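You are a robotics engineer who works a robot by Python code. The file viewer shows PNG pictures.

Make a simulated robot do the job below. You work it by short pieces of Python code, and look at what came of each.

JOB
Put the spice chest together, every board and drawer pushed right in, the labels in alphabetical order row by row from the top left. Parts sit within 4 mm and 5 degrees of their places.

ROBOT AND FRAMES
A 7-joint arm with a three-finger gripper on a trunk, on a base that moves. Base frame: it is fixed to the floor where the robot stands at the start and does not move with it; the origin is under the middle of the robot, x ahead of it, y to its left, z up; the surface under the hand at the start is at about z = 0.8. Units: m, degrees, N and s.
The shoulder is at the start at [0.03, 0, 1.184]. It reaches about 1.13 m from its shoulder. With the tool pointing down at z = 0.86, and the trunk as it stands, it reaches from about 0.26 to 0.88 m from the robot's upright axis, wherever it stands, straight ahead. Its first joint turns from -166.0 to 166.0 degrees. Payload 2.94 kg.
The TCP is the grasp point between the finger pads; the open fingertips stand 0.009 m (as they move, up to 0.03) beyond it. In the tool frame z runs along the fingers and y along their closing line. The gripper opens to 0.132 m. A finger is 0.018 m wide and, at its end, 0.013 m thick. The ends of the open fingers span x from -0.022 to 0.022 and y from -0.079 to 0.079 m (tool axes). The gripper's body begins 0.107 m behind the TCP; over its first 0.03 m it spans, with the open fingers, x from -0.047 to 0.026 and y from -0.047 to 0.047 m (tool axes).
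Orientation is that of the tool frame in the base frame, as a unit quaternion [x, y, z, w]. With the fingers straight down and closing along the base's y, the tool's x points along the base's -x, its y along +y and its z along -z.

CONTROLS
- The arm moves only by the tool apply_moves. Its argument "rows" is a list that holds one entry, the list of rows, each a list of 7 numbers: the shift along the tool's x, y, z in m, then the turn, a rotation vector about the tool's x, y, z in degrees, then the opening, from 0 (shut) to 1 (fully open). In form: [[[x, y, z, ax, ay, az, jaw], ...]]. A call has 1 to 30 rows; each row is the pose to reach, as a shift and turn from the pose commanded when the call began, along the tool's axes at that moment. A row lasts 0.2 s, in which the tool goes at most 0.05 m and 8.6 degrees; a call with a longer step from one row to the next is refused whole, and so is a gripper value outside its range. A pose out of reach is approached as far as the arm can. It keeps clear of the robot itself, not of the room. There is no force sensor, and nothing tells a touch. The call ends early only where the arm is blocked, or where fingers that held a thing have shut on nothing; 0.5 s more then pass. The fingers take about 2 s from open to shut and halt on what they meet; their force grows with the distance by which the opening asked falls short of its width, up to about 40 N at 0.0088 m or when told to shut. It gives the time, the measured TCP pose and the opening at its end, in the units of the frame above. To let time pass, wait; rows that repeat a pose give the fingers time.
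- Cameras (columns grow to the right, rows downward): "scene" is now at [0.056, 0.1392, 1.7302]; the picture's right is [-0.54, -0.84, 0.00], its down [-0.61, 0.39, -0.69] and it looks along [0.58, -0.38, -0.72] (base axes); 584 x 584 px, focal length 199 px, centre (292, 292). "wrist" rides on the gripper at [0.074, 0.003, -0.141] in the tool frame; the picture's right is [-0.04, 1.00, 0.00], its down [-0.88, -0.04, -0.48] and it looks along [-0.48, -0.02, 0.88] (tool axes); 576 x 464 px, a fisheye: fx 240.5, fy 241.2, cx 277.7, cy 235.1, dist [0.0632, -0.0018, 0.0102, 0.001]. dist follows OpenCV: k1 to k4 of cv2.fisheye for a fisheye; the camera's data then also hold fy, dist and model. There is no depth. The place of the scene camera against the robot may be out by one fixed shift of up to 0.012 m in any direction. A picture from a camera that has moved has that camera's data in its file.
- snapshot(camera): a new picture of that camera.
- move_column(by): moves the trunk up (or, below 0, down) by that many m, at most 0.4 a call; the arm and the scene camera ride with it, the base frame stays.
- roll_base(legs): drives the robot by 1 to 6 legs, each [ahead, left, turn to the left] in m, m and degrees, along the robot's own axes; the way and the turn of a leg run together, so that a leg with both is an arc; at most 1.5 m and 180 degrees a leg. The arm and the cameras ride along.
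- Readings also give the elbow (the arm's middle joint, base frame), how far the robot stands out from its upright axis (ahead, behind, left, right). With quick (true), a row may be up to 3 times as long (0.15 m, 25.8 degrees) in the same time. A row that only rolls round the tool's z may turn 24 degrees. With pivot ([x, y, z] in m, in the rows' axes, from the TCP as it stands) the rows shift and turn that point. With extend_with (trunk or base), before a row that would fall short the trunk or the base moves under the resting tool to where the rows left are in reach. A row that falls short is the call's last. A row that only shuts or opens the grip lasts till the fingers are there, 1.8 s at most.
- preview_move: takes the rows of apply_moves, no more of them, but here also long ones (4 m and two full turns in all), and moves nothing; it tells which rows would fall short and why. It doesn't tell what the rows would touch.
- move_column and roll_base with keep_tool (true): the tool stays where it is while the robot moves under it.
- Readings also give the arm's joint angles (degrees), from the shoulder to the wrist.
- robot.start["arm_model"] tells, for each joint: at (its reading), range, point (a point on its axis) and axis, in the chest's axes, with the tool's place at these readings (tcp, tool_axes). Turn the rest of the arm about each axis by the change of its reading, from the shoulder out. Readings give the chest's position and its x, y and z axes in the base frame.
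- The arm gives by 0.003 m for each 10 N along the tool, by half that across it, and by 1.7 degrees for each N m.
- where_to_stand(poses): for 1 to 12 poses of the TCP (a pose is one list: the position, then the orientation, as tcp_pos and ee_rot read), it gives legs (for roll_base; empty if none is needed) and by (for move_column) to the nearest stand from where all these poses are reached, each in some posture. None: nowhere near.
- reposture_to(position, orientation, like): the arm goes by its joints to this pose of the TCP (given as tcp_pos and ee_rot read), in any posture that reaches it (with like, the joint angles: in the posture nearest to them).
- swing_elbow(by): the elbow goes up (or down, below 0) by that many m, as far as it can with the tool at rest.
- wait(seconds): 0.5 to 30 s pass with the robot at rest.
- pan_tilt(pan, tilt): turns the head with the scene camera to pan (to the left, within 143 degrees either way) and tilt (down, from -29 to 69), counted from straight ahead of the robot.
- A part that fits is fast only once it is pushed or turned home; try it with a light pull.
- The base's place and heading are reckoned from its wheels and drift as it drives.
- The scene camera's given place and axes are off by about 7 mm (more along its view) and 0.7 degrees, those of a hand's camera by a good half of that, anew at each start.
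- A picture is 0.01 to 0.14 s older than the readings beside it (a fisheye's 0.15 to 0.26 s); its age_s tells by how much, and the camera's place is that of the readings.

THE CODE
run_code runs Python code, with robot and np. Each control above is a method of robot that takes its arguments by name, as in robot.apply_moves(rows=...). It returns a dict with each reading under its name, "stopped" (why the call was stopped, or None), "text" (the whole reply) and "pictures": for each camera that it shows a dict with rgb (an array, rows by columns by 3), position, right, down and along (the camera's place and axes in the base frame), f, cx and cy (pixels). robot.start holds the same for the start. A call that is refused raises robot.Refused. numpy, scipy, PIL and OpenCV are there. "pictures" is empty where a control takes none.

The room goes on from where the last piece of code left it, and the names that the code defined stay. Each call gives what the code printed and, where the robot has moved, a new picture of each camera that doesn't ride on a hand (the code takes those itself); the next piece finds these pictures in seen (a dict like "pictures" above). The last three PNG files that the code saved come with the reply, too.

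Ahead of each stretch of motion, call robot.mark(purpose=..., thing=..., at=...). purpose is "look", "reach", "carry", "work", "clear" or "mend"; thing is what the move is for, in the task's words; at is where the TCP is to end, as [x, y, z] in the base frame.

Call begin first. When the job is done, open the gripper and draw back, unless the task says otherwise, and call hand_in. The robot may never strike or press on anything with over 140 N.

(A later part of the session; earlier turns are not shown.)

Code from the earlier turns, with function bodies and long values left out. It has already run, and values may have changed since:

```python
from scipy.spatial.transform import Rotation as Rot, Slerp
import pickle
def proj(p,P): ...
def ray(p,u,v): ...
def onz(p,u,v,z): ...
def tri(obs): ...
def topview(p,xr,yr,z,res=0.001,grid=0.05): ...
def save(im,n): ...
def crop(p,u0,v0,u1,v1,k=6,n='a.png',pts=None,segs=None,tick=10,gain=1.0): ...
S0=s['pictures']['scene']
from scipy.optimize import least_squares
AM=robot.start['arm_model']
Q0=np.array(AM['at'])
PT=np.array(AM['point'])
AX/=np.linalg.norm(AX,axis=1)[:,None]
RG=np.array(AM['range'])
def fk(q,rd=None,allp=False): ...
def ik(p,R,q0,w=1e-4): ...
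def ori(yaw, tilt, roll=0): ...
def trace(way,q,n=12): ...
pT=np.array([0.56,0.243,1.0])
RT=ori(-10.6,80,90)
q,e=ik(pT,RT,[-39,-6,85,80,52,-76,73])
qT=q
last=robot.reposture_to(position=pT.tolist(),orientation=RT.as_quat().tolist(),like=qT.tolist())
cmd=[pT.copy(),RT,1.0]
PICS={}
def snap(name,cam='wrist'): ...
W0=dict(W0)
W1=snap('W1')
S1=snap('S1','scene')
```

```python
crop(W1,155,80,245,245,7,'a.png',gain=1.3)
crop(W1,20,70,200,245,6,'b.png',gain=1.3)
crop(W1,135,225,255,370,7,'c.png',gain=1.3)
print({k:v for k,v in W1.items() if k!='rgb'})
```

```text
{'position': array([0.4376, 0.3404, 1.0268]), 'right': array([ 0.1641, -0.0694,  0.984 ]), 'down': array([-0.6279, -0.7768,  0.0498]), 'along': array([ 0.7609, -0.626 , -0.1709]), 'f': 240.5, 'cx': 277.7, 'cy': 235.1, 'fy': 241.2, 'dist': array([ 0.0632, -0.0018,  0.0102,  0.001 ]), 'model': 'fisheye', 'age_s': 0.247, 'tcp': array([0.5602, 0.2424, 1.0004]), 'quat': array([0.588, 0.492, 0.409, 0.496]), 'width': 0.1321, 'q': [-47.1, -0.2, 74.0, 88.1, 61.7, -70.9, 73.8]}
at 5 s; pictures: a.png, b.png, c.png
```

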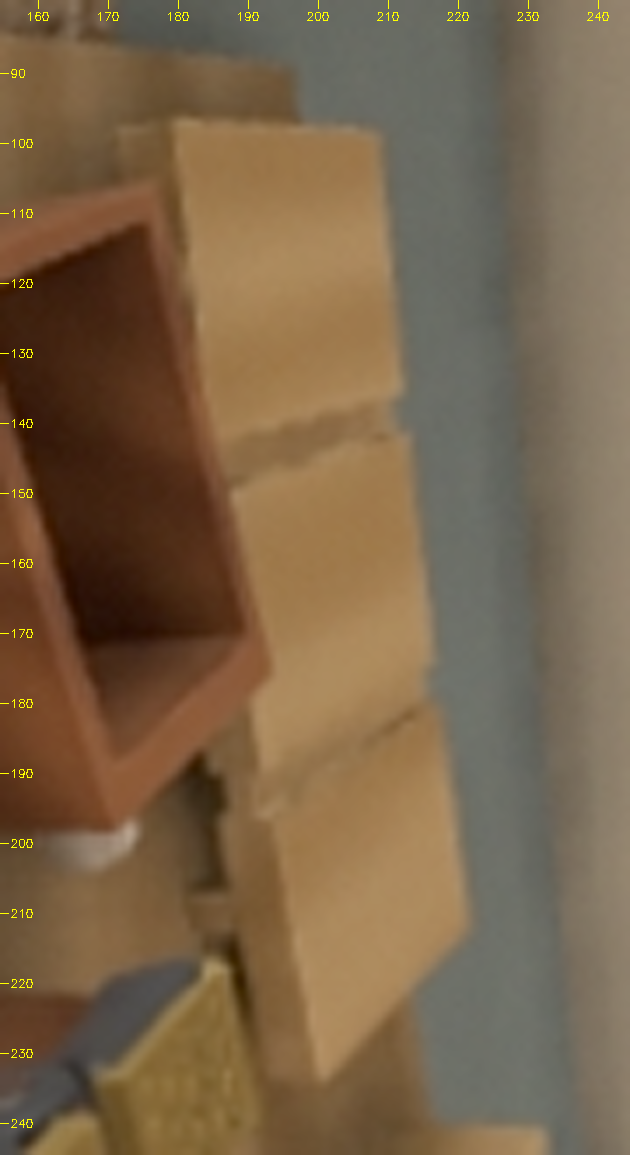

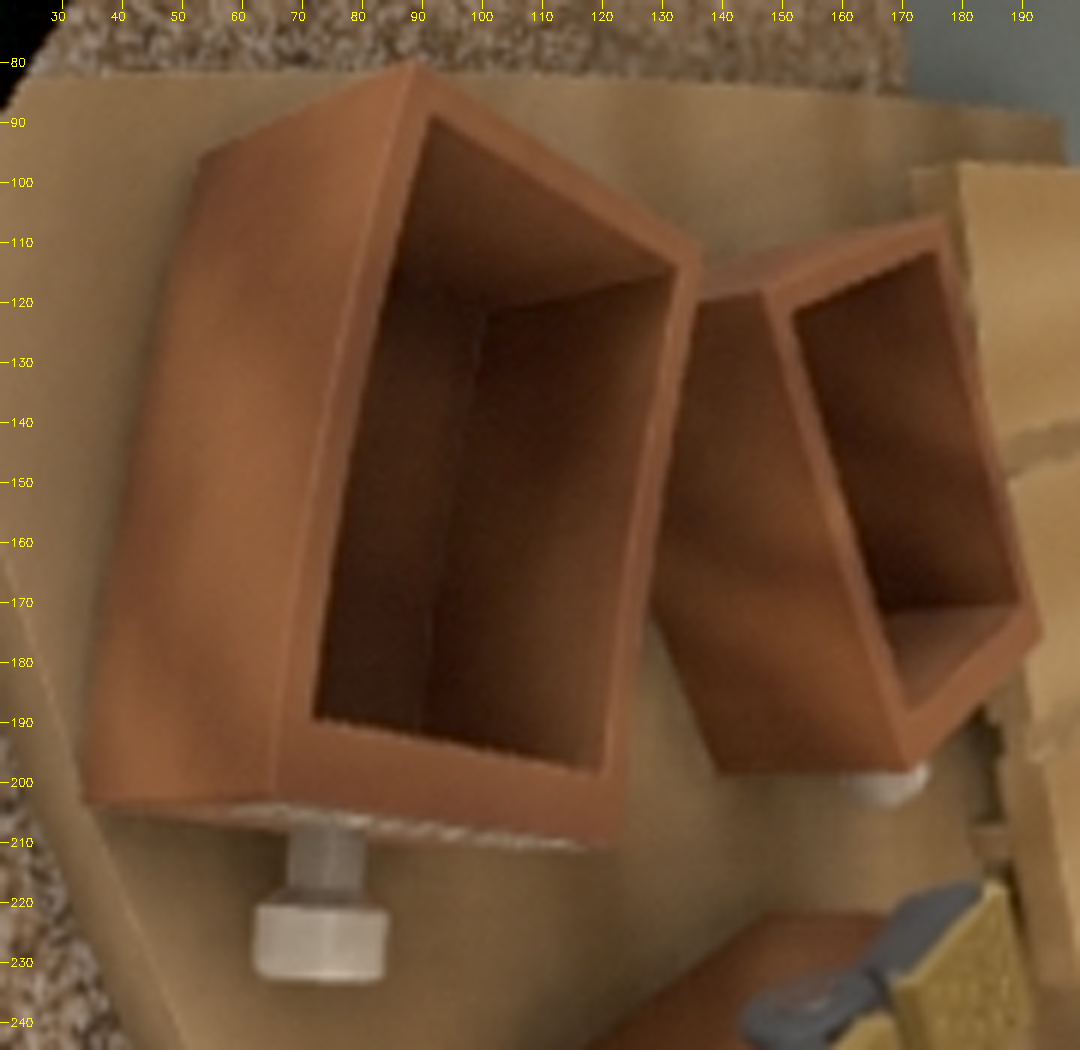

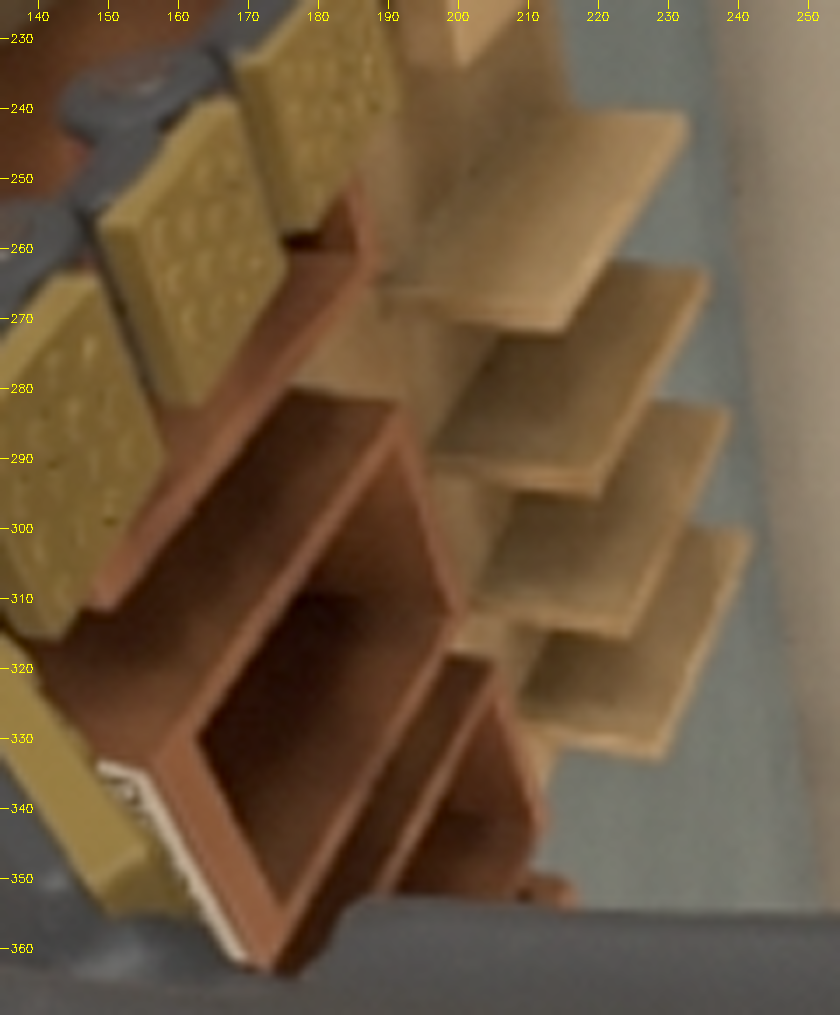

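```python
def T(name,*obs):
    X,r=tri(obs); print(name,np.round(X,4),[tuple(x) for x in np.array(r).tolist()]); return X
sFL=T('sFL',(W1,179.5,96.7),(S0,186.3,349.3)); sBL=T('sBL',(W1,209,98.5),(S0,184.3,335.2)); sFR=T('sFR',(W1,200.7,234),(S0,226.5,335.8)); sBR=T('sBR',(W1,222,211),(S0,224.3,322.3))
for n,a,b in [('D1f',(214,271),(379.5,224)),('D1b',(232,242),(367.5,262)),('D2f',(219.5,294),(357,221.5)),('D2b',(235,264),(346.5,259.5)),('D3f',(224,314),(332.5,218.5)),('D3b',(238,284),(323,257)),('D4f',(228.5,332),(308,214)),('D4b',(241,302),(299.5,253.5)),
   ('e1',(88.5,80),(496.5,184.5)),('e2',(136.5,110.5),(482.5,202)),('e3',(65,203.5),(483,158)),('e4',(123,210),(466.5,177)),('e3b',(33.5,203),(468,153.3)),
   ('f1',(146.5,118),(478,207)),('f2',(177,105),(471,229.5)),('f3',(171,198),(448,207.5))]:
    T(n,(W1,*a),(W0,*b))
T('trayFR',(W0,304.5,108.5),(S0,284.3,357));T('trayBR',(W0,280,250.5),(S0,267.5,311))
T('chest base FL',(W0,90,83),(S1,364.5,331.5));T('chest base BL',(W0,89,140),(S1,353,314));T('chest top BL',(W0,14,147.5),(S1,364.3,294))
for z in (0.93,0.95,0.97): print(z,[np.round(onz(S1,u,v,z)[:2],3) for u,v in [(364.3,294),(376,309.3),(415.5,298),(402,284.3)]])
print([np.round(onz(S1,u,v,0.8)[:2],3) for u,v in [(353,314),(364.5,331.5),(400,320.5)]])
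```

```text
sFL [0.7134 0.3174 0.8569] [(-1.0, 3.1), (-0.9, 0.0)]
sBL [0.7946 0.3045 0.8594] [(-0.1, 0.4), (-0.2, 0.0)]
sFR [0.6855 0.1282 0.8511] [(-1.1, 1.4), (-0.4, -0.3)]
sBR [0.7734 0.1101 0.8495] [(-1.1, 1.7), (-0.6, -0.3)]
D1f [0.6638 0.0737 0.868 ] [(-0.7, 0.8), (0.3, 0.8)]
D1b [0.7511 0.0602 0.8686] [(-0.1, 0.1), (0.0, 0.1)]
D2f [0.6563 0.0254 0.8681] [(-0.4, 0.5), (0.2, 0.6)]
D2b [0.7414 0.0123 0.8684] [(0.1, -0.0), (-0.0, -0.0)]
D3f [ 0.6483 -0.0235  0.8672] [(-0.2, 0.3), (0.1, 0.3)]
D3b [ 0.7326 -0.038   0.8676] [(0.1, -0.1), (-0.1, -0.1)]
D4f [ 0.637  -0.0704  0.8683] [(-0.2, 0.3), (0.1, 0.3)]
D4b [ 0.7214 -0.0863  0.8682] [(0.1, -0.0), (-0.0, -0.1)]
e1 [0.575  0.3571 0.8688] [(-2.2, 1.8), (0.5, 0.8)]
e2 [0.6151 0.3234 0.8715] [(-1.2, 1.0), (0.3, 0.5)]
e3 [0.5188 0.2905 0.8725] [(-0.1, 0.1), (0.0, 0.1)]
e4 [0.5609 0.2565 0.872 ] [(-0.5, 0.5), (0.1, 0.3)]
e3b [0.5197 0.2912 0.8246] [(-0.6, 0.6), (0.1, 0.3)]
f1 [0.6268 0.3137 0.8711] [(-0.8, 0.7), (0.2, 0.4)]
f2 [0.6825 0.3139 0.871 ] [(-1.0, 0.8), (0.4, 0.5)]
f3 [0.628  0.2271 0.8703] [(-0.3, 0.3), (0.1, 0.2)]
trayFR [ 0.45   -0.0699  0.8023] [(-0.7, -0.5), (-0.3, -0.0)]
trayBR [ 0.7314 -0.127   0.831 ] [(-0.7, -1.8), (-0.5, -0.5)]
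chest base FL [ 0.3374 -0.5092  0.8018] [(-1.4, 0.5), (-0.3, 0.5)]
chest base BL [ 0.4572 -0.542   0.802 ] [(-1.3, 0.7), (-0.3, 0.5)]
chest top BL [ 0.4367 -0.5444  0.9895] [(-1.3, 1.4), (-0.1, 0.6)]
0.93 [array([ 0.47 , -0.604]), array([ 0.361, -0.573]), array([ 0.299, -0.816]), array([ 0.407, -0.847])]
0.95 [array([ 0.46 , -0.585]), array([ 0.353, -0.555]), array([ 0.293, -0.792]), array([ 0.398, -0.822])]
0.97 [array([ 0.449, -0.566]), array([ 0.346, -0.537]), array([ 0.287, -0.768]), array([ 0.389, -0.798])]
[array([ 0.46 , -0.547]), array([ 0.339, -0.514]), array([ 0.281, -0.741])]
at 5 s; pictures: none, as the robot has not moved
```

```python
def toolcam(p):
    R=Rot.from_quat(p['quat']).as_matrix(); c=dict(p)
    c['position']=R.T@(p['position']-p['tcp'])
    for k in('right','down','along'): c[k]=R.T@p[k]
    return c
TC=toolcam(W0); print({k:TC[k] for k in('position','right','down','along')}); TC1=toolcam(W1); print({k:TC1[k] for k in('position','right','down','along')})
def onplane(p,u,v,n,d):
    r=ray(p,u,v); n=np.array(n,float); return p['position']+r*(d-n@p['position'])/(n@r)
for z in (0.84,0.845,0.85):
    c=[onz(W1,u,v,z) for u,v in[(179.5,96.7),(209,98.5),(222,211),(200.7,234)]]
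    print(z,np.round(c,4)[:,:2].tolist(),[round(np.linalg.norm(c[i]-c[(i+1)%4]),4) for i in range(4)])
crop(W0,80,205,205,375,6,'a.png',gain=1.3)
crop(W1,360,180,500,365,6,'b.png',gain=1.3)
crop(S0,250,220,320,315,10,'c.png',gain=1.3)
```

```text
{'position': array([ 0.0742,  0.0027, -0.1406]), 'right': array([-0.0432,  0.9991, -0.0009]), 'down': array([-0.8789, -0.0385, -0.4754]), 'along': array([-0.4751, -0.0198,  0.8798])}
{'position': array([ 0.0738,  0.0024, -0.141 ]), 'right': array([-0.0453,  0.999 , -0.0001]), 'down': array([-0.8785, -0.04  , -0.4762]), 'along': array([-0.4756, -0.0213,  0.8794])}
0.84 [[0.7449, 0.3187], [0.8368, 0.3009], [0.7976, 0.0973], [0.7054, 0.1142]] [np.float64(0.0936), np.float64(0.2073), np.float64(0.0938), np.float64(0.2083)]
0.845 [[0.7367, 0.3193], [0.8261, 0.302], [0.788, 0.1039], [0.6982, 0.1203]] [np.float64(0.0911), np.float64(0.2018), np.float64(0.0913), np.float64(0.2027)]
0.85 [[0.7285, 0.3199], [0.8154, 0.303], [0.7784, 0.1104], [0.691, 0.1264]] [np.float64(0.0886), np.float64(0.1962), np.float64(0.0888), np.float64(0.1971)]
at 5 s; pictures: a.png, b.png, c.png
```

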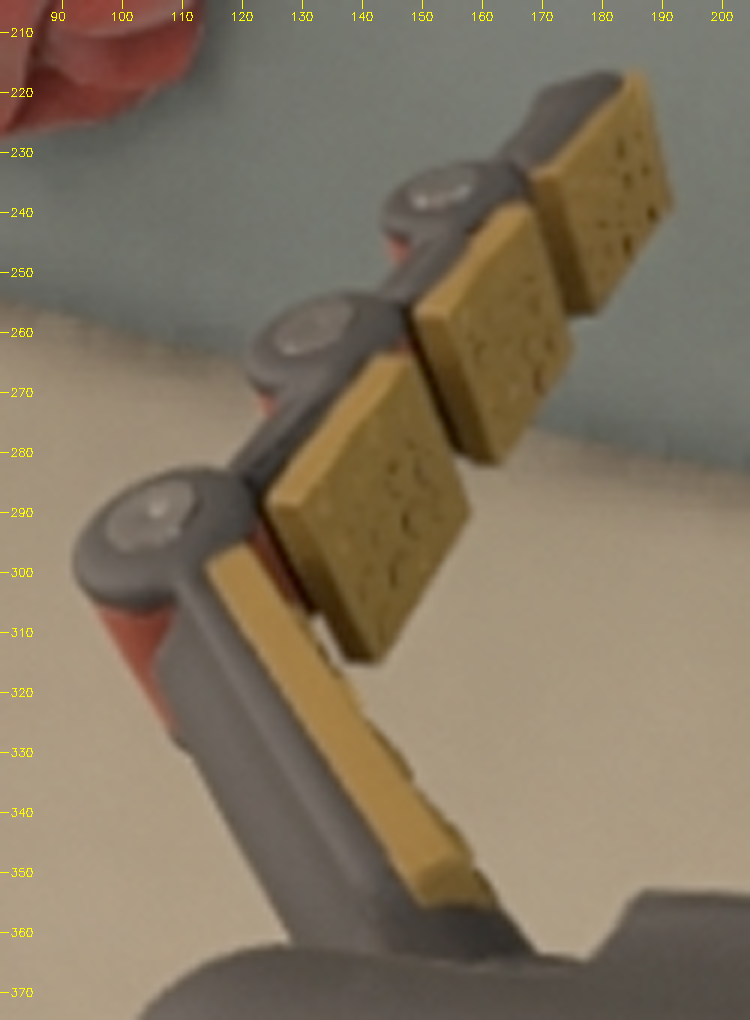

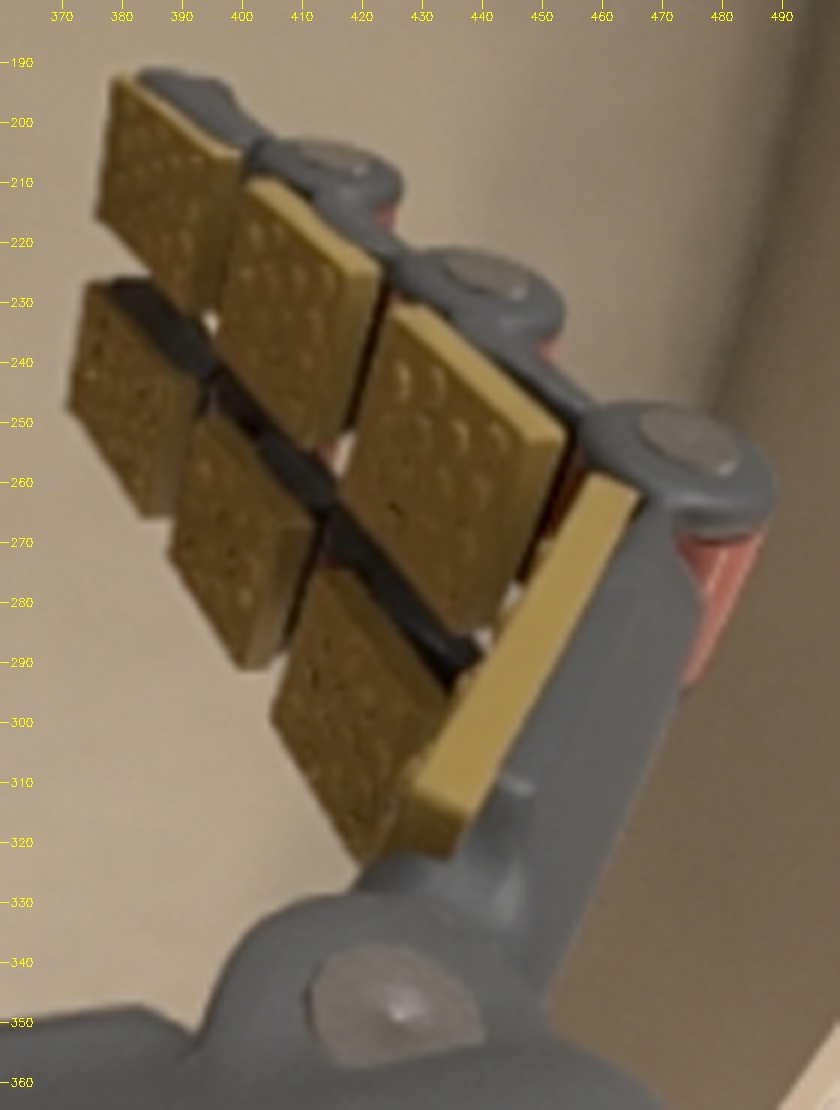

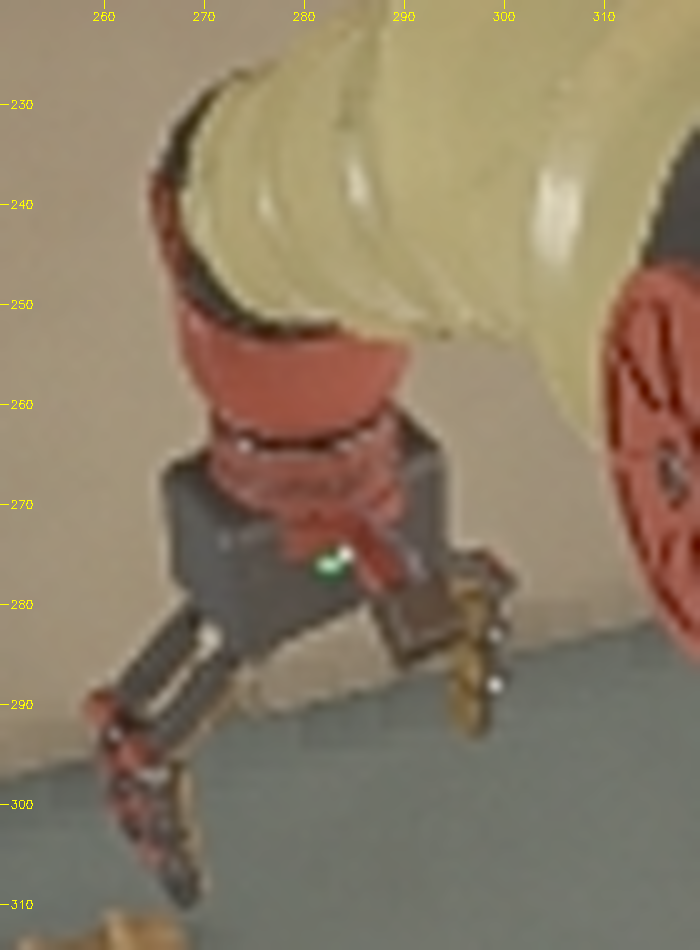

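```python
print('single finger (x=0.009)')
for n,uv in [('tip',(187,217)),('p3 base',(172,234)),('p2 tip',(167.5,239.5)),('p2 base',(153.5,256.5)),('p1 tip',(148,264.5)),('p1 base',(129.5,289)),('pin3',(153,235.7)),('pin2',(132.5,258.8)),('pin1',(105,290.3)),('out3',(143,240)),('out2',(121,263)),('out1',(92,296)),('tipout',(170,219.5))]:
    print(n,onplane(TC,*uv,[1,0,0],0.009))
print('far edge x=-0.009')
for n,uv in [('tip',(192,239)),('p3 base',(179,257.5)),('p2 tip',(175.5,262)),('p2 base',(163,282)),('p1 tip',(158.5,290)),('p1 base',(143,315))]:
    print(n,onplane(TC,*uv,[1,0,0],-0.009))
print('double finger (x=0.022)')
for n,uv in [('tip',(378.5,192.3)),('p3 base',(396,205.5)),('p2 tip',(400.5,210.3)),('p2 base',(418,225)),('p1 tip',(424,231.3)),('p1 base',(447,253.5)),('pin3',(415.5,205.8)),('pin2',(441,225.3)),('pin1',(474.7,253.3)),('pin0',(426,350))]:
    print(n,onplane(TC,*uv,[1,0,0],0.022))
for x,uv in [(0.004,(375.5,215.5)),(-0.004,(374,227)),(-0.022,(370.7,247)),(-0.022,(383.5,266)),(-0.022,(387.5,271.5)),(-0.022,(400,291.5)),(-0.022,(405,299.5))]: print(onplane(TC,*uv,[1,0,0],x))
```

```text
single finger (x=0.009)
tip [ 0.009  -0.0658  0.013 ]
p3 base [ 0.009  -0.0672 -0.013 ]
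p2 tip [ 0.009  -0.0673 -0.0201]
p2 base [ 0.009  -0.0681 -0.0389]
p1 tip [ 0.009  -0.0678 -0.0466]
p1 base [ 0.009  -0.0683 -0.0664]
pin3 [ 0.009  -0.0806 -0.0142]
pin2 [ 0.009 -0.081 -0.041]
pin1 [ 0.009  -0.0821 -0.0681]
out3 [ 0.009  -0.0854 -0.0195]
out2 [ 0.009  -0.0865 -0.0451]
out1 [ 0.009  -0.0872 -0.0727]
tipout [ 0.009  -0.0785  0.0103]
far edge x=-0.009
tip [-0.009  -0.0656  0.0125]
p3 base [-0.009  -0.067  -0.0127]
p2 tip [-0.009  -0.0676 -0.018 ]
p2 base [-0.009  -0.068  -0.0387]
p1 tip [-0.009  -0.0679 -0.0458]
p1 base [-0.009  -0.0687 -0.0654]
double finger (x=0.022)
tip [0.022  0.0711 0.0131]
p3 base [ 0.022   0.0729 -0.0119]
p2 tip [ 0.022   0.0723 -0.0194]
p2 base [ 0.022   0.0732 -0.0388]
p1 tip [ 0.022   0.0728 -0.0458]
p1 base [ 0.022   0.073  -0.0663]
pin3 [ 0.022   0.0864 -0.0126]
pin2 [ 0.022   0.0873 -0.04  ]
pin1 [ 0.022   0.088  -0.0679]
pin0 [ 0.022   0.0387 -0.1092]
[0.004  0.0714 0.0137]
[-0.004   0.0704  0.011 ]
[-0.022   0.0709  0.0123]
[-0.022   0.0717 -0.0131]
[-0.022   0.0722 -0.0195]
[-0.022   0.0726 -0.0399]
[-0.022   0.0728 -0.0471]
at 5 s; pictures: none, as the robot has not moved
```

```python
print(robot.snapshot(camera='wrist')['text'])
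def orth(M):
    U,_,Vt=np.linalg.svd(M); return U@Vt
RN=orth(np.stack([TC['right']+TC1['right'],TC['down']+TC1['down'],TC['along']+TC1['along']],1)/2); PN=(TC['position']+TC1['position'])/2
HE=np.zeros(6); SE=np.zeros(6)
def camR(p): return orth(np.stack([p['right'],p['down'],p['along']],1))
def toolpose(p):
    R=camR(p)@RN.T; return p['position']-R@PN,R
def cal(p,he=None,se=None):
    he=HE if he is None else he; se=SE if se is None else se
    c=dict(p)
    if p.get('model')=='fisheye':
        if '_tp' not in p: p['_tp']=toolpose(p)
        t,R=p['_tp']; c['position']=t+R@(PN+he[:3]); M=R@Rot.from_rotvec(he[3:]).as_matrix()@RN
    else:
        c['position']=p['position']+se[:3]; M=Rot.from_rotvec(se[3:]).as_matrix()@camR(p)
    c['right'],c['down'],c['along']=M.T; return c
TN=dict(W0); TN.pop('_tp',None); TN['position']=PN; TN['right'],TN['down'],TN['along']=RN.T
FING=[((0.009,-1,0),(187,217)),((0.009,-1,1),(172,234)),((0.009,-1,2),(167.5,239.5)),((0.009,-1,3),(153.5,256.5)),((0.009,-1,4),(148,264.5)),((0.009,-1,5),(129.5,289)),
((-0.009,-1,0),(192,239)),((-0.009,-1,1),(179,257.5)),((-0.009,-1,2),(175.5,262)),((-0.009,-1,3),(163,282)),((-0.009,-1,4),(158.5,290)),((-0.009,-1,5),(143,315)),
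((0.022,1,0),(378.5,192.3)),((0.022,1,1),(396,205.5)),((0.022,1,2),(400.5,210.3)),((0.022,1,3),(418,225)),((0.022,1,4),(424,231.3)),((0.022,1,5),(447,253.5)),
((0.004,1,0),(375.5,215.5)),((-0.004,1,0),(374,227)),((-0.022,1,0),(370.7,247)),((-0.022,1,1),(383.5,266)),((-0.022,1,2),(387.5,271.5)),((-0.022,1,3),(400,291.5)),((-0.022,1,4),(405,299.5))]
TR={}
for n,a,b in [('D1f',(214,271),(379.5,224)),('D1b',(232,242),(367.5,262)),('D2f',(219.5,294),(357,221.5)),('D2b',(235,264),(346.5,259.5)),('D3f',(224,314),(332.5,218.5)),('D3b',(238,284),(323,257)),('D4f',(228.5,332),(308,214)),('D4b',(241,302),(299.5,253.5)),
   ('e1',(88.5,80),(496.5,184.5)),('e2',(136.5,110.5),(482.5,202)),('e3',(65,203.5),(483,158)),('e4',(123,210),(466.5,177)),('e3b',(33.5,203),(468,153.3)),
   ('f1',(146.5,118),(478,207)),('f2',(177,105),(471,229.5)),('f3',(171,198),(448,207.5))]: TR[n]=[('W1',*a),('W0',*b)]
TR['sFL']=[('W1',179.5,96.7),('S0',186.3,349.3)];TR['sBL']=[('W1',209,98.5),('S0',184.3,335.2)];TR['sFR']=[('W1',200.7,234),('S0',226.5,335.8)];TR['sBR']=[('W1',222,211),('S0',224.3,322.3)]
TR['e1'].append(('S0',183.8,378.7));TR['e2'].append(('S0',189.6,366.8));TR['e4'].append(('S0',207.3,368.7));TR['f1'].append(('S0',190.7,363.3));TR['f2'].append(('S0',188.3,353.5))
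TR['D1b'].append(('S0',234.2,318.8));TR['D2b'].append(('S0',243.3,316.3));TR['D3b'].append(('S0',252.2,313.6));TR['D4b'].append(('S0',261,311));TR['D1f'].append(('S0',237.6,332.8))
def bundle(TR,show=True):
    global HE,SE
    names=list(TR); X0=np.array([tri([(cal(PICS[k]),u,v) for k,u,v in TR[n]])[0] for n in names])
    keys={k for n in names for k,_,_ in TR[n]}
    def f(x):
        he,se=x[:6],x[6:12]; zs=np.r_[0.009,x[12:17]]; toe=x[17]; X=x[18:].reshape(-1,3)
        c=cal(TN,he); r=[]
        P=np.array([[a,sg*(0.066+toe*(0.009-zs[i])),zs[i]] for (a,sg,i),_ in FING]); r.append((proj(c,P)-np.array([uv for _,uv in FING])).ravel()/0.8)
        C={k:cal(PICS[k],he,se) for k in keys}
        for n,P in zip(names,X):
            for k,u,v in TR[n]: r.append((proj(C[k],P)[0]-[u,v])/0.6)
        r+= [he[:3]/0.003,he[3:]/0.006,se[:3]/0.01,se[3:]/0.01,[toe/0.02]]
        return np.concatenate(r)
    x0=np.r_[HE,SE,-0.016,-0.023,-0.042,-0.049,-0.068,0,X0.ravel()]
    r=least_squares(f,x0,loss='soft_l1',x_scale=0.001); HE=r.x[:6]; SE=r.x[6:12]
    sd=np.sqrt(np.diag(np.linalg.inv(r.jac.T@r.jac)))
    print('HE',HE[:3],np.degrees(HE[3:]),'sd',sd[:3],np.degrees(sd[3:6]),'\nSE',SE[:3],np.degrees(SE[3:]),r.x[12:18],'rms',np.sqrt(np.mean(r.fun**2)))
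    out=dict(zip(names,r.x[18:].reshape(-1,3)))
    if show:
        for n in names: print(n,out[n])
    return out
PTS=bundle(TR)
for z in (0.84,0.845,0.85):
    c=[onz(cal(W1),u,v,z) for u,v in[(179.5,96.7),(209,98.5),(222,211),(200.7,234)]]
    print(z,np.round(c,4)[:,:2].tolist(),[round(float(np.linalg.norm(c[i]-c[(i+1)%4])),4) for i in range(4)])
```

```text
taken
HE [-0.002  -0.0031  0.0017] [-0.1954 -0.0459 -0.2516] sd [0.0004 0.0005 0.0006] [0.1332 0.0945 0.1287] 
SE [0.0025 0.     0.0032] [ 0.2257 -0.0617 -0.245 ] [-0.0159 -0.0223 -0.0412 -0.0478 -0.0667  0.0394] rms 0.6224549398346078
D1f [0.6645 0.0726 0.8678]
D1b [0.7513 0.0587 0.8687]
D2f [0.657  0.024  0.8679]
D2b [0.7416 0.0109 0.8686]
D3f [ 0.649  -0.0249  0.8671]
D3b [ 0.7329 -0.039   0.8679]
D4f [ 0.6379 -0.0716  0.8683]
D4b [ 0.7218 -0.0872  0.8687]
e1 [0.575  0.3545 0.8695]
e2 [0.6145 0.3212 0.8717]
e3 [0.5186 0.2885 0.8724]
e4 [0.5609 0.2549 0.8718]
e3b [0.52   0.289  0.8253]
f1 [0.6262 0.3115 0.8709]
f2 [0.6819 0.3117 0.8709]
f3 [0.6279 0.2254 0.8698]
sFL [0.7237 0.3172 0.851 ]
sBL [0.8036 0.3015 0.8539]
sFR [0.6874 0.1274 0.8518]
sBR [0.7769 0.1089 0.8499]
0.84 [[0.742, 0.3159], [0.8333, 0.2983], [0.7964, 0.0959], [0.7043, 0.113]] [0.093, 0.2057, 0.0937, 0.2063]
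0.845 [[0.7337, 0.3165], [0.8226, 0.2994], [0.7866, 0.1025], [0.6971, 0.1192]] [0.0905, 0.2001, 0.0911, 0.2007]
0.85 [[0.7255, 0.3171], [0.8118, 0.3005], [0.7769, 0.1091], [0.6898, 0.1253]] [0.0879, 0.1945, 0.0886, 0.1951]
at 5 s; pictures: none, as the robot has not moved
```

```python
pT=np.array([0.748,0.196,0.955]); RT=ori(-10.5,0,90)
q,e=ik(pT,RT,[-14,25,45,60,0,55,115]); print(q,e); qT=q
qa=np.array(last['joint angles'])
for t in np.linspace(0,1,9):
    p,R,pts=fk(qa*(1-t)+q*t,allp=True); print(np.round(p,3),np.round(p+R@[0,-0.079,0.009],3),np.round(pts[5],3),np.round(pts[3],3))
# wall shelf: front edge and bracket
crop(W1,420,20,576,400,3,'a.png',tick=20)
for z in(1.25,1.3,1.35,1.4): print(z,[np.round(onz(cal(S0),u,v,z),3) for u,v in[(8,232),(292,193),(562,156)]], [np.round(onz(cal(W1),u,v,z),3) for u,v in[(490,378),(570,215),(505,120),(478,270)]])
print([np.round(onz(cal(S0),u,v,0.8),3) for u,v in[(161,320),(330,282),(444,251)]])
```

```text
[-14.9472  37.7503  35.0977  46.2137   0.1868  60.9513 115.3591] 2.390511206150761e-05
[0.557 0.243 1.004] [0.552 0.244 0.925] [0.297 0.292 1.05 ] [0.183 0.17  1.43 ]
[0.607 0.302 0.975] [0.589 0.315 0.899] [0.356 0.309 1.067] [0.207 0.171 1.429]
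[0.648 0.352 0.956] [0.616 0.371 0.885] [0.416 0.317 1.086] [0.233 0.17  1.428]
[0.679 0.384 0.943] [0.634 0.405 0.881] [0.477 0.318 1.106] [0.259 0.166 1.425]
[0.703 0.394 0.934] [0.646 0.413 0.882] [0.537 0.309 1.128] [0.285 0.158 1.42 ]
[0.721 0.379 0.929] [0.655 0.394 0.887] [0.596 0.293 1.15 ] [0.31  0.148 1.414]
[0.735 0.339 0.929] [0.662 0.351 0.898] [0.651 0.268 1.174] [0.335 0.134 1.406]
[0.744 0.276 0.937] [0.668 0.287 0.917] [0.703 0.235 1.198] [0.358 0.118 1.397]
[0.748 0.196 0.955] [0.67  0.21  0.946] [0.748 0.196 1.223] [0.38  0.098 1.387]
1.25 [array([1.511, 0.803, 1.25 ]), array([ 1.18 , -0.588,  1.25 ]), array([ 0.542, -3.261,  1.25 ])] [array([0.525, 0.064, 1.25 ]), array([0.585, 0.257, 1.25 ]), array([0.72 , 0.302, 1.25 ]), array([0.653, 0.119, 1.25 ])]
1.3 [array([1.36 , 0.734, 1.3  ]), array([ 1.064, -0.513,  1.3  ]), array([ 0.492, -2.909,  1.3  ])] [array([0.544, 0.003, 1.3  ]), array([0.618, 0.239, 1.3  ]), array([0.782, 0.294, 1.3  ]), array([0.7  , 0.071, 1.3  ])]
1.35 [array([1.21 , 0.666, 1.35 ]), array([ 0.948, -0.438,  1.35 ]), array([ 0.442, -2.557,  1.35 ])] [array([ 0.563, -0.058,  1.35 ]), array([0.65 , 0.221, 1.35 ]), array([0.844, 0.286, 1.35 ]), array([0.747, 0.023, 1.35 ])]
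1.4 [array([1.06 , 0.597, 1.4  ]), array([ 0.832, -0.363,  1.4  ]), array([ 0.392, -2.206,  1.4  ])] [array([ 0.582, -0.118,  1.4  ]), array([0.682, 0.203, 1.4  ]), array([0.906, 0.278, 1.4  ]), array([ 0.794, -0.026,  1.4  ])]
[array([1.03 , 0.405, 0.8  ]), array([ 0.743, -0.612,  0.8  ]), array([ 0.519, -1.62 ,  0.8  ])]
at 5 s; pictures: a.png
```

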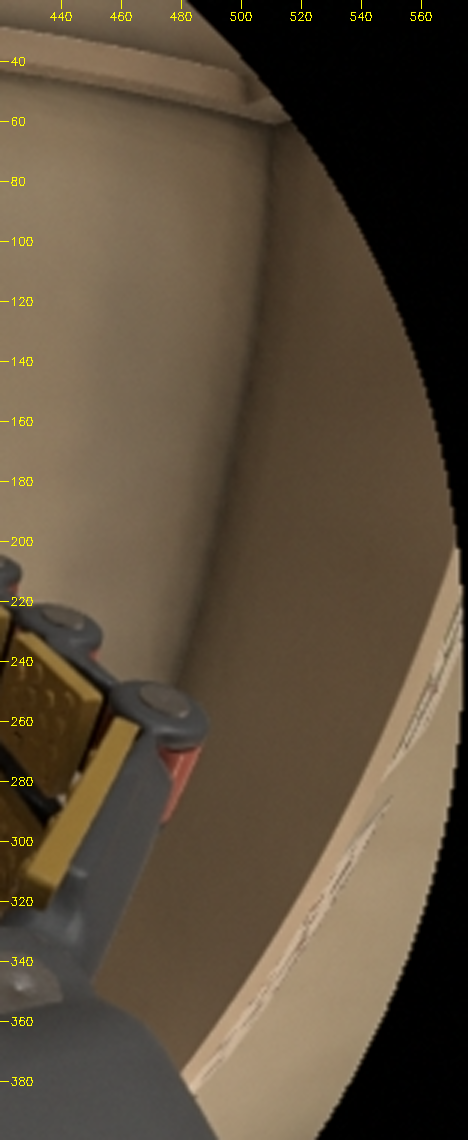

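```python
from scipy.ndimage import gaussian_filter1d
def J(wd): return float(np.clip(wd/0.132,0,1))
def plan(way,v=0.04,w=7.5,smooth=0.6,ease=True,start=None):
    st=start or cmd
    pts=[(np.array(st[0],float),st[1],st[2])]
    for p,R,j in way: pts.append((pts[-1][0] if p is None else np.array(p,float),pts[-1][1] if R is None else R,pts[-1][2] if j is None else j))
    P=[pts[0][0]];Q=[pts[0][1].as_quat()];G=[pts[0][2]];K=20
    for (p0,R0,j0),(p1,R1,j1) in zip(pts[:-1],pts[1:]):
        d=max(np.linalg.norm(p1-p0)/v,np.degrees((R0.inv()*R1).magnitude())/w,0.1); n=max(2,int(np.ceil(d*K))); sl=Slerp([0,1],Rot.concatenate([R0,R1]))
        for t in np.linspace(0,1,n+1)[1:]:
            q=sl(t).as_quat(); q=q if q@Q[-1]>0 else -q
            P.append(p0*(1-t)+p1*t);Q.append(q);G.append(j0*(1-t)+j1*t)
    A=np.c_[P,Q,G]; N=len(A)
    if smooth and len(pts)>2:
        m=min(N-1,int(4*smooth*K)+1); B=np.r_[2*A[0]-A[m:0:-1],A,2*A[-1]-A[-2:-m-2:-1]]
        B=gaussian_filter1d(B,min(smooth*K,m/4),axis=0)[m:m+N]; B[0]=A[0];B[-1]=A[-1]; A=B
    D=(N-1)/K
    n=max(1,int(np.ceil(D+(1 if ease and D>1 else 0)-1e-6))); sp=np.ones(n)
    if ease and n>2: sp[0]=sp[-1]=0.5
    s=np.cumsum(sp)/sp.sum()*(N-1)
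    A=np.stack([np.interp(s,np.arange(N),A[:,i]) for i in range(8)],1)
    return [(a[:3],Rot.from_quat(a[3:7]),float(np.clip(a[7],0,1))) for a in A]
def torows(poses):
    Ri=cmd[1].inv()
    return [[float(x) for x in np.r_[Ri.apply(p-cmd[0]),(Ri*R).as_rotvec(degrees=True),j]] for p,R,j in poses]
def report():
    e=np.array(last['tcp_pos'])-cmd[0]; er=(Rot.from_quat(last['ee_rot'])*cmd[1].inv()).as_rotvec(degrees=True)
    print('t',last['time'],'stopped',last['stopped'],'tcp',last['tcp_pos'],'err mm',np.round(e*1000,1),'deg',np.round(er,2),'w',last['width'],'q',last['joint angles'])
def run(poses,**kw):
    global last
    for i in range(0,len(poses),30):
        ch=poses[i:i+30]; last=robot.apply_moves(rows=[torows(ch)],**kw); cmd[:]=[ch[-1][0].copy(),ch[-1][1],ch[-1][2]]; report()
        if last['stopped']: print(last['text']); raise RuntimeError('stopped')
def go(way,**kw): run(plan(way,**kw))
def grip(j): run([(cmd[0],cmd[1],j)])
def prev(poses):
    print(len(poses),'rows'); st=max(1,int(np.ceil(len(poses)/30))); ps=poses[::-1][::st][::-1]; print(robot.preview_move(rows=[torows(ps)])['text'])
def sim(poses,q=None,every=1):
    q=np.array(last['joint angles']) if q is None else q
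    for i,(p,R,j) in enumerate(poses):
        q,e=ik(p,R,q,w=3e-4)
        if i%every==0 or i==len(poses)-1: print(np.round(p,3),np.round(q),round(e,3))
    return q
az=lambda p:np.degrees(np.arctan2(p[1]-0.004,p[0]-0.03))
def inpl(p,tilt,yaw_eq): return (p,ori(az(p),tilt,90+az(p)-yaw_eq),None)
way=[inpl([0.62,0.228,1.0],58,5),inpl([0.665,0.217,0.995],40,-1),inpl([0.71,0.206,0.975],20,-7),([0.748,0.196,0.925],ori(-10.5,0,90),J(0.106))]
ps=plan(way); sim(ps); prev(ps)
```

```text
[0.566 0.241 1.   ] [-45.  -2.  74.  89.  57. -67.  75.] 0.0
[0.578 0.238 1.   ] [-40.  -6.  73.  92.  49. -58.  78.] 0.0
[0.591 0.235 1.   ] [-34.  -9.  73.  94.  38. -49.  82.] 0.0
[0.603 0.232 1.   ] [-29. -11.  72.  94.  26. -40.  88.] 0.0
[0.616 0.229 1.   ] [-23. -12.  71.  93.  10. -31.  98.] 0.0
[0.631 0.225 0.999] [-20. -10.  68.  91.   1. -22. 106.] 0.0
[0.648 0.221 0.997] [-19.  -6.  63.  87.  -0. -11. 108.] 0.0
[0.665 0.217 0.994] [-19.  -2.  60.  83.   1.  -0. 109.] 0.001
[0.682 0.213 0.987] [-18.   4.  55.  78.   0.  11. 111.] 0.0
[0.698 0.209 0.98 ] [-17.  10.  51.  72.   0.  21. 112.] 0.0
[0.713 0.205 0.969] [-16.  17.  47.  66.   0.  32. 113.] 0.0
[0.727 0.201 0.952] [-16.  26.  42.  59.   0.  42. 114.] 0.0
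[0.741 0.198 0.934] [-15.  35.  36.  52.   0.  52. 115.] 0.0
[0.748 0.196 0.925] [-15.  41.  33.  48.   0.  58. 115.] 0.0
14 rows
every row is in reach
at 5 s; pictures: scene
```

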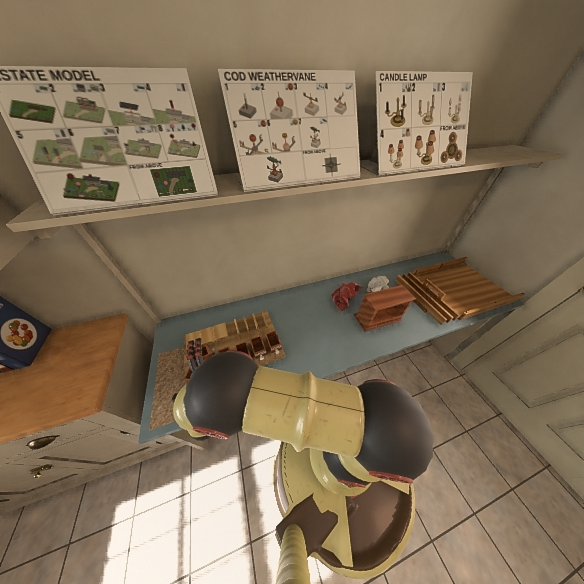

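```python
robot.mark(purpose='reach',thing='shelf board',at=[0.748,0.196,0.858])
run(ps)
W2=snap('W2')
crop(W2,0,0,576,464,2,'a.png',tick=50)
```

```text
t 9.4 stopped None tcp [0.7485, 0.1954, 0.9254] err mm [ 0.5 -0.6  0.4] deg [-0.23  0.1   0.04] w 0.1056 q [-15.2, 40.2, 29.9, 53.1, -0.1, 56.6, 115.8]
at 9 s; pictures: scene, a.png
```

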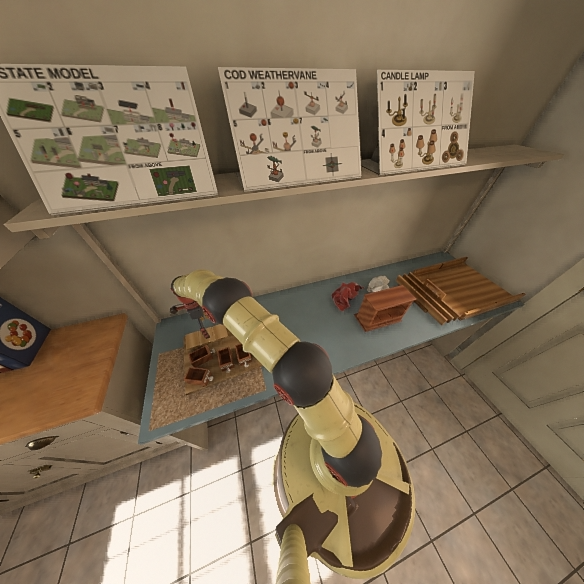

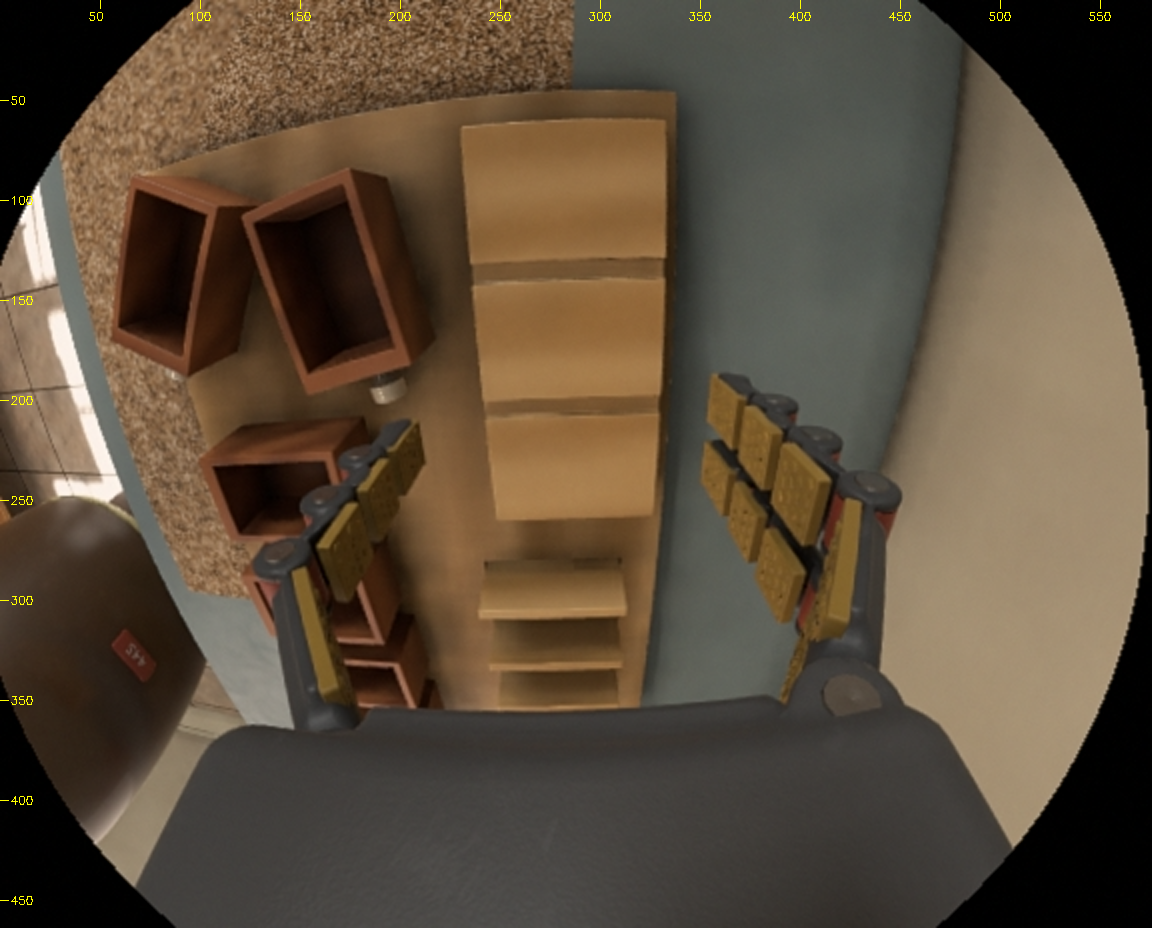

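```python
crop(W2,215,35,355,165,8,'a.png',gain=1.1)
crop(W2,215,185,355,360,6,'b.png',gain=1.1)
crop(W2,45,75,230,215,6,'c.png',gain=1.3)
```

```text
at 9 s; pictures: a.png, b.png, c.png
```

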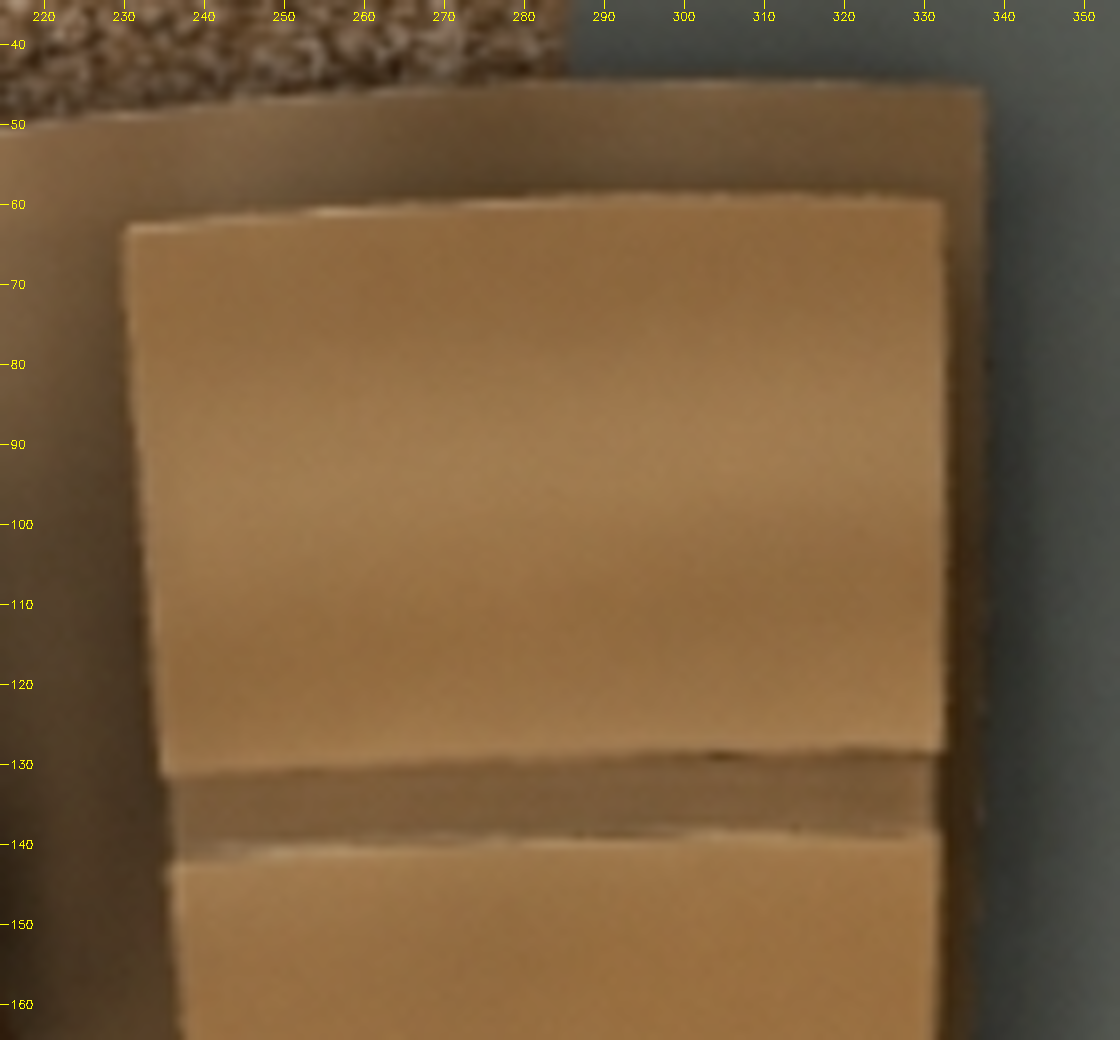

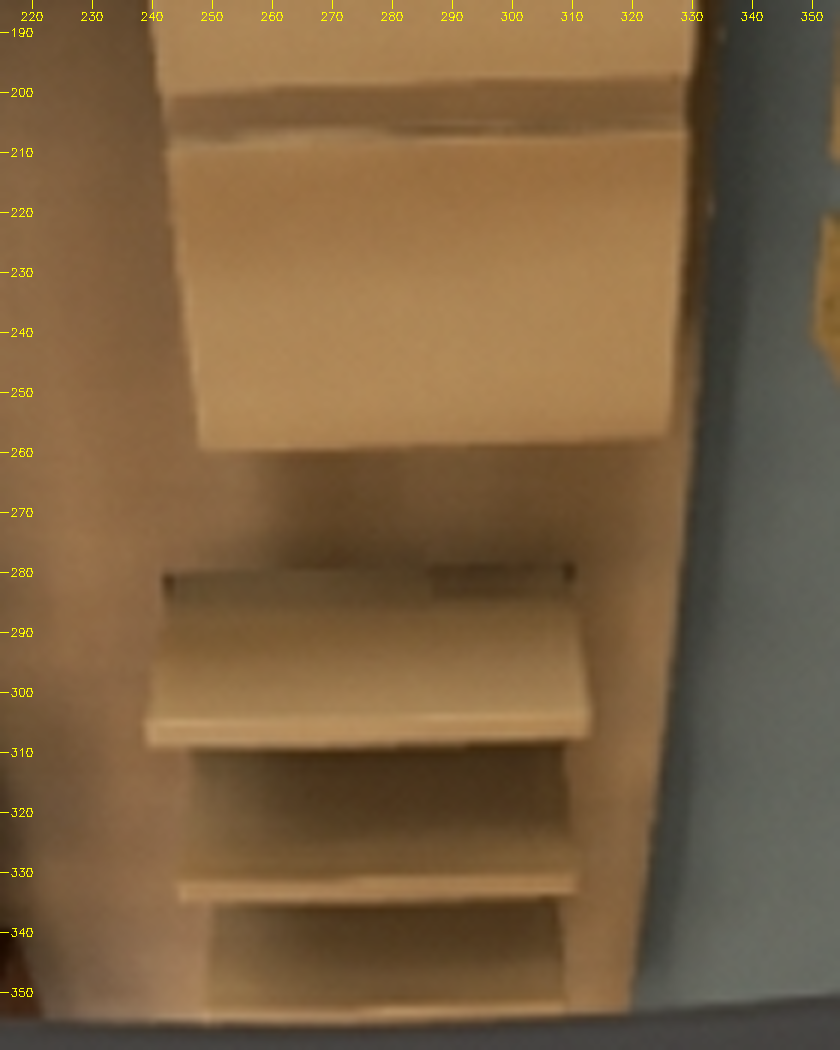

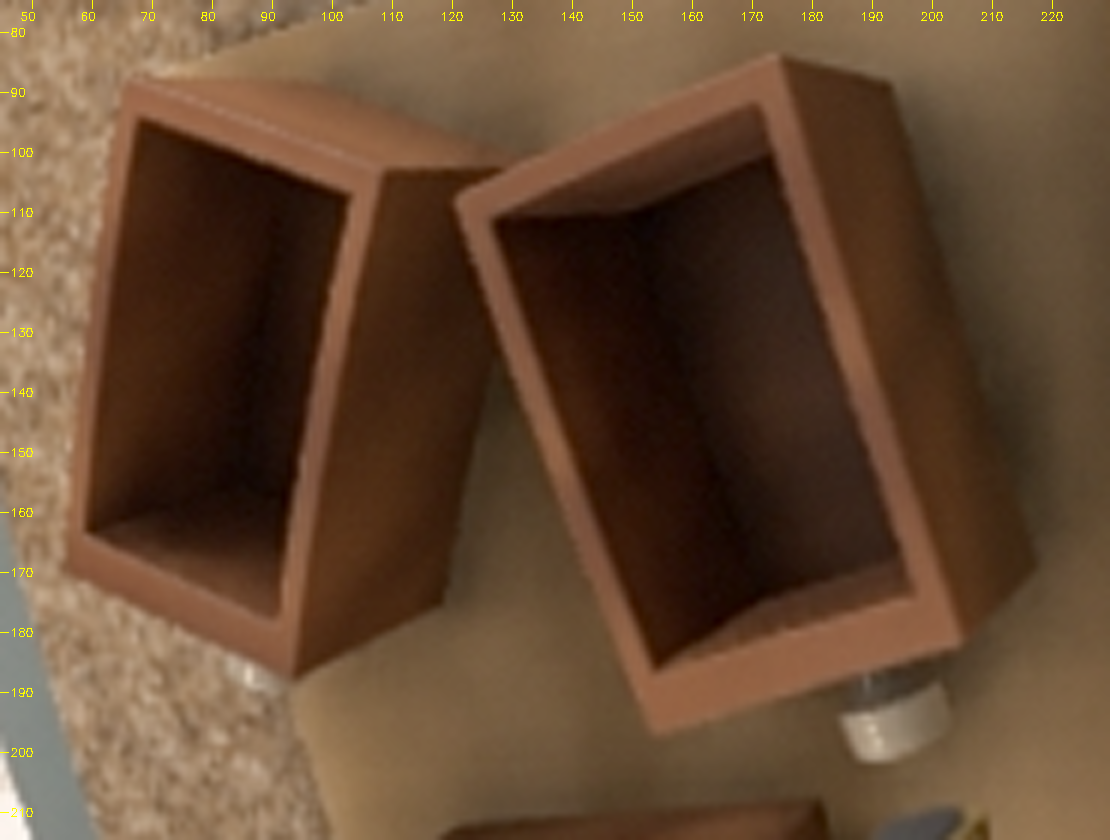

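```python
for n,uv in dict(sFL=(229.8,62.5),sBL=(332.5,59.5),sFR=(248,259.8),sBR=(326.2,257.2),e1=(65.5,87.7),e2=(108.5,103),e3=(55,170),e4=(93.5,188),f1=(120.3,108),f2=(174.5,83.3),f3=(154,197.5),D1f=(238.8,306.8),D1b=(313,305.3),D2f=(244.3,333.3),D2b=(311,332)).items(): TR[n].append(('W2',*uv))
TR['f4']=[('W2',205,182),('W1',193.5,175.5)]
TR['g1b']=[('W2',332.8,128.3),('W1',212.2,135.8)];TR['g2b']=[('W2',332.2,138.3),('W1',213,141.5)]
PTS=bundle(TR)
C2=cal(W2)
z=np.mean([PTS[k][2] for k in('sFL','sBL','sFR','sBR')]); print(z)
c=[onz(C2,u,v,z) for u,v in[(229.8,62.5),(332.5,59.5),(326.2,257.2),(248,259.8)]]; print(np.mean(c,0),[round(float(np.linalg.norm(c[i]-c[(i+1)%4])),4) for i in range(4)])
d=c[0]+c[1]-c[2]-c[3]; d/=np.linalg.norm(d); print(np.degrees(np.arctan2(-d[0],d[1])))
print([round(float((onz(C2,u,v,z)-np.mean(c,0))@d),4) for u,v in[(280,129.3),(280,139.3),(285,198.5),(285,207.5)]])
print('divider thick',(onz(C2,275,304,0.868)-onz(C2,275,309.2,0.868))@d)
print('slot',[onz(C2,u,v,0.822) for u,v in[(241.7,280.3),(310.7,278.7)]])
for zz in (0.818,0.822,0.826): print(zz,onz(C2,217.5,168.5,zz),onz(C2,193,88.5,zz),onz(C2,118.5,175,zz))
```

```text
HE [-0.0023 -0.0009 -0.0005] [0.4407 0.2843 0.2738] sd [0.0004 0.0003 0.0007] [0.0789 0.0859 0.0753] 
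SE [-0.0017 -0.0009  0.0075] [ 0.5068 -0.0917 -0.6125] [-0.0171 -0.0236 -0.0426 -0.0492 -0.0682  0.0421] rms 1.0188116566456347
D1f [0.6672 0.0712 0.859 ]
D1b [0.7556 0.0567 0.861 ]
D2f [0.6588 0.0224 0.8606]
D2b [0.7459 0.008  0.8609]
D3f [ 0.6506 -0.0276  0.861 ]
D3b [ 0.7364 -0.0425  0.8605]
D4f [ 0.6393 -0.0748  0.8619]
D4b [ 0.7252 -0.0913  0.8609]
e1 [0.5778 0.358  0.8642]
e2 [0.6206 0.3232 0.8642]
e3 [0.5201 0.2885 0.8654]
e4 [0.5641 0.2544 0.8649]
e3b [0.5205 0.2895 0.8173]
f1 [0.6312 0.3136 0.8646]
f2 [0.6877 0.314  0.8651]
f3 [0.631  0.2253 0.8641]
sFL [0.7325 0.3204 0.8435]
sBL [0.8182 0.3035 0.8442]
sFR [0.694  0.1253 0.8429]
sBR [0.7807 0.109  0.8429]
f4 [0.6866 0.2262 0.8651]
g1b [0.8072 0.2435 0.843 ]
g2b [0.8049 0.2347 0.8435]
0.8433723986860531
[0.7565 0.2152 0.8434] [0.0875, 0.1974, 0.0877, 0.1982]
-11.04932910040193
[0.0374, 0.0284, -0.0286, -0.0381]
divider thick 0.008453795550864554
slot [array([0.6702, 0.0837, 0.822 ]), array([0.7583, 0.0664, 0.822 ])]
0.818 [0.6871 0.228  0.818 ] [0.687 0.314 0.818] [0.5659 0.2567 0.818 ]
0.822 [0.6883 0.2286 0.822 ] [0.6882 0.3132 0.822 ] [0.5691 0.2568 0.822 ]
0.826 [0.6896 0.2292 0.826 ] [0.6895 0.3125 0.826 ] [0.5723 0.257  0.826 ]
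at 9 s; pictures: none, as the robot has not moved
```

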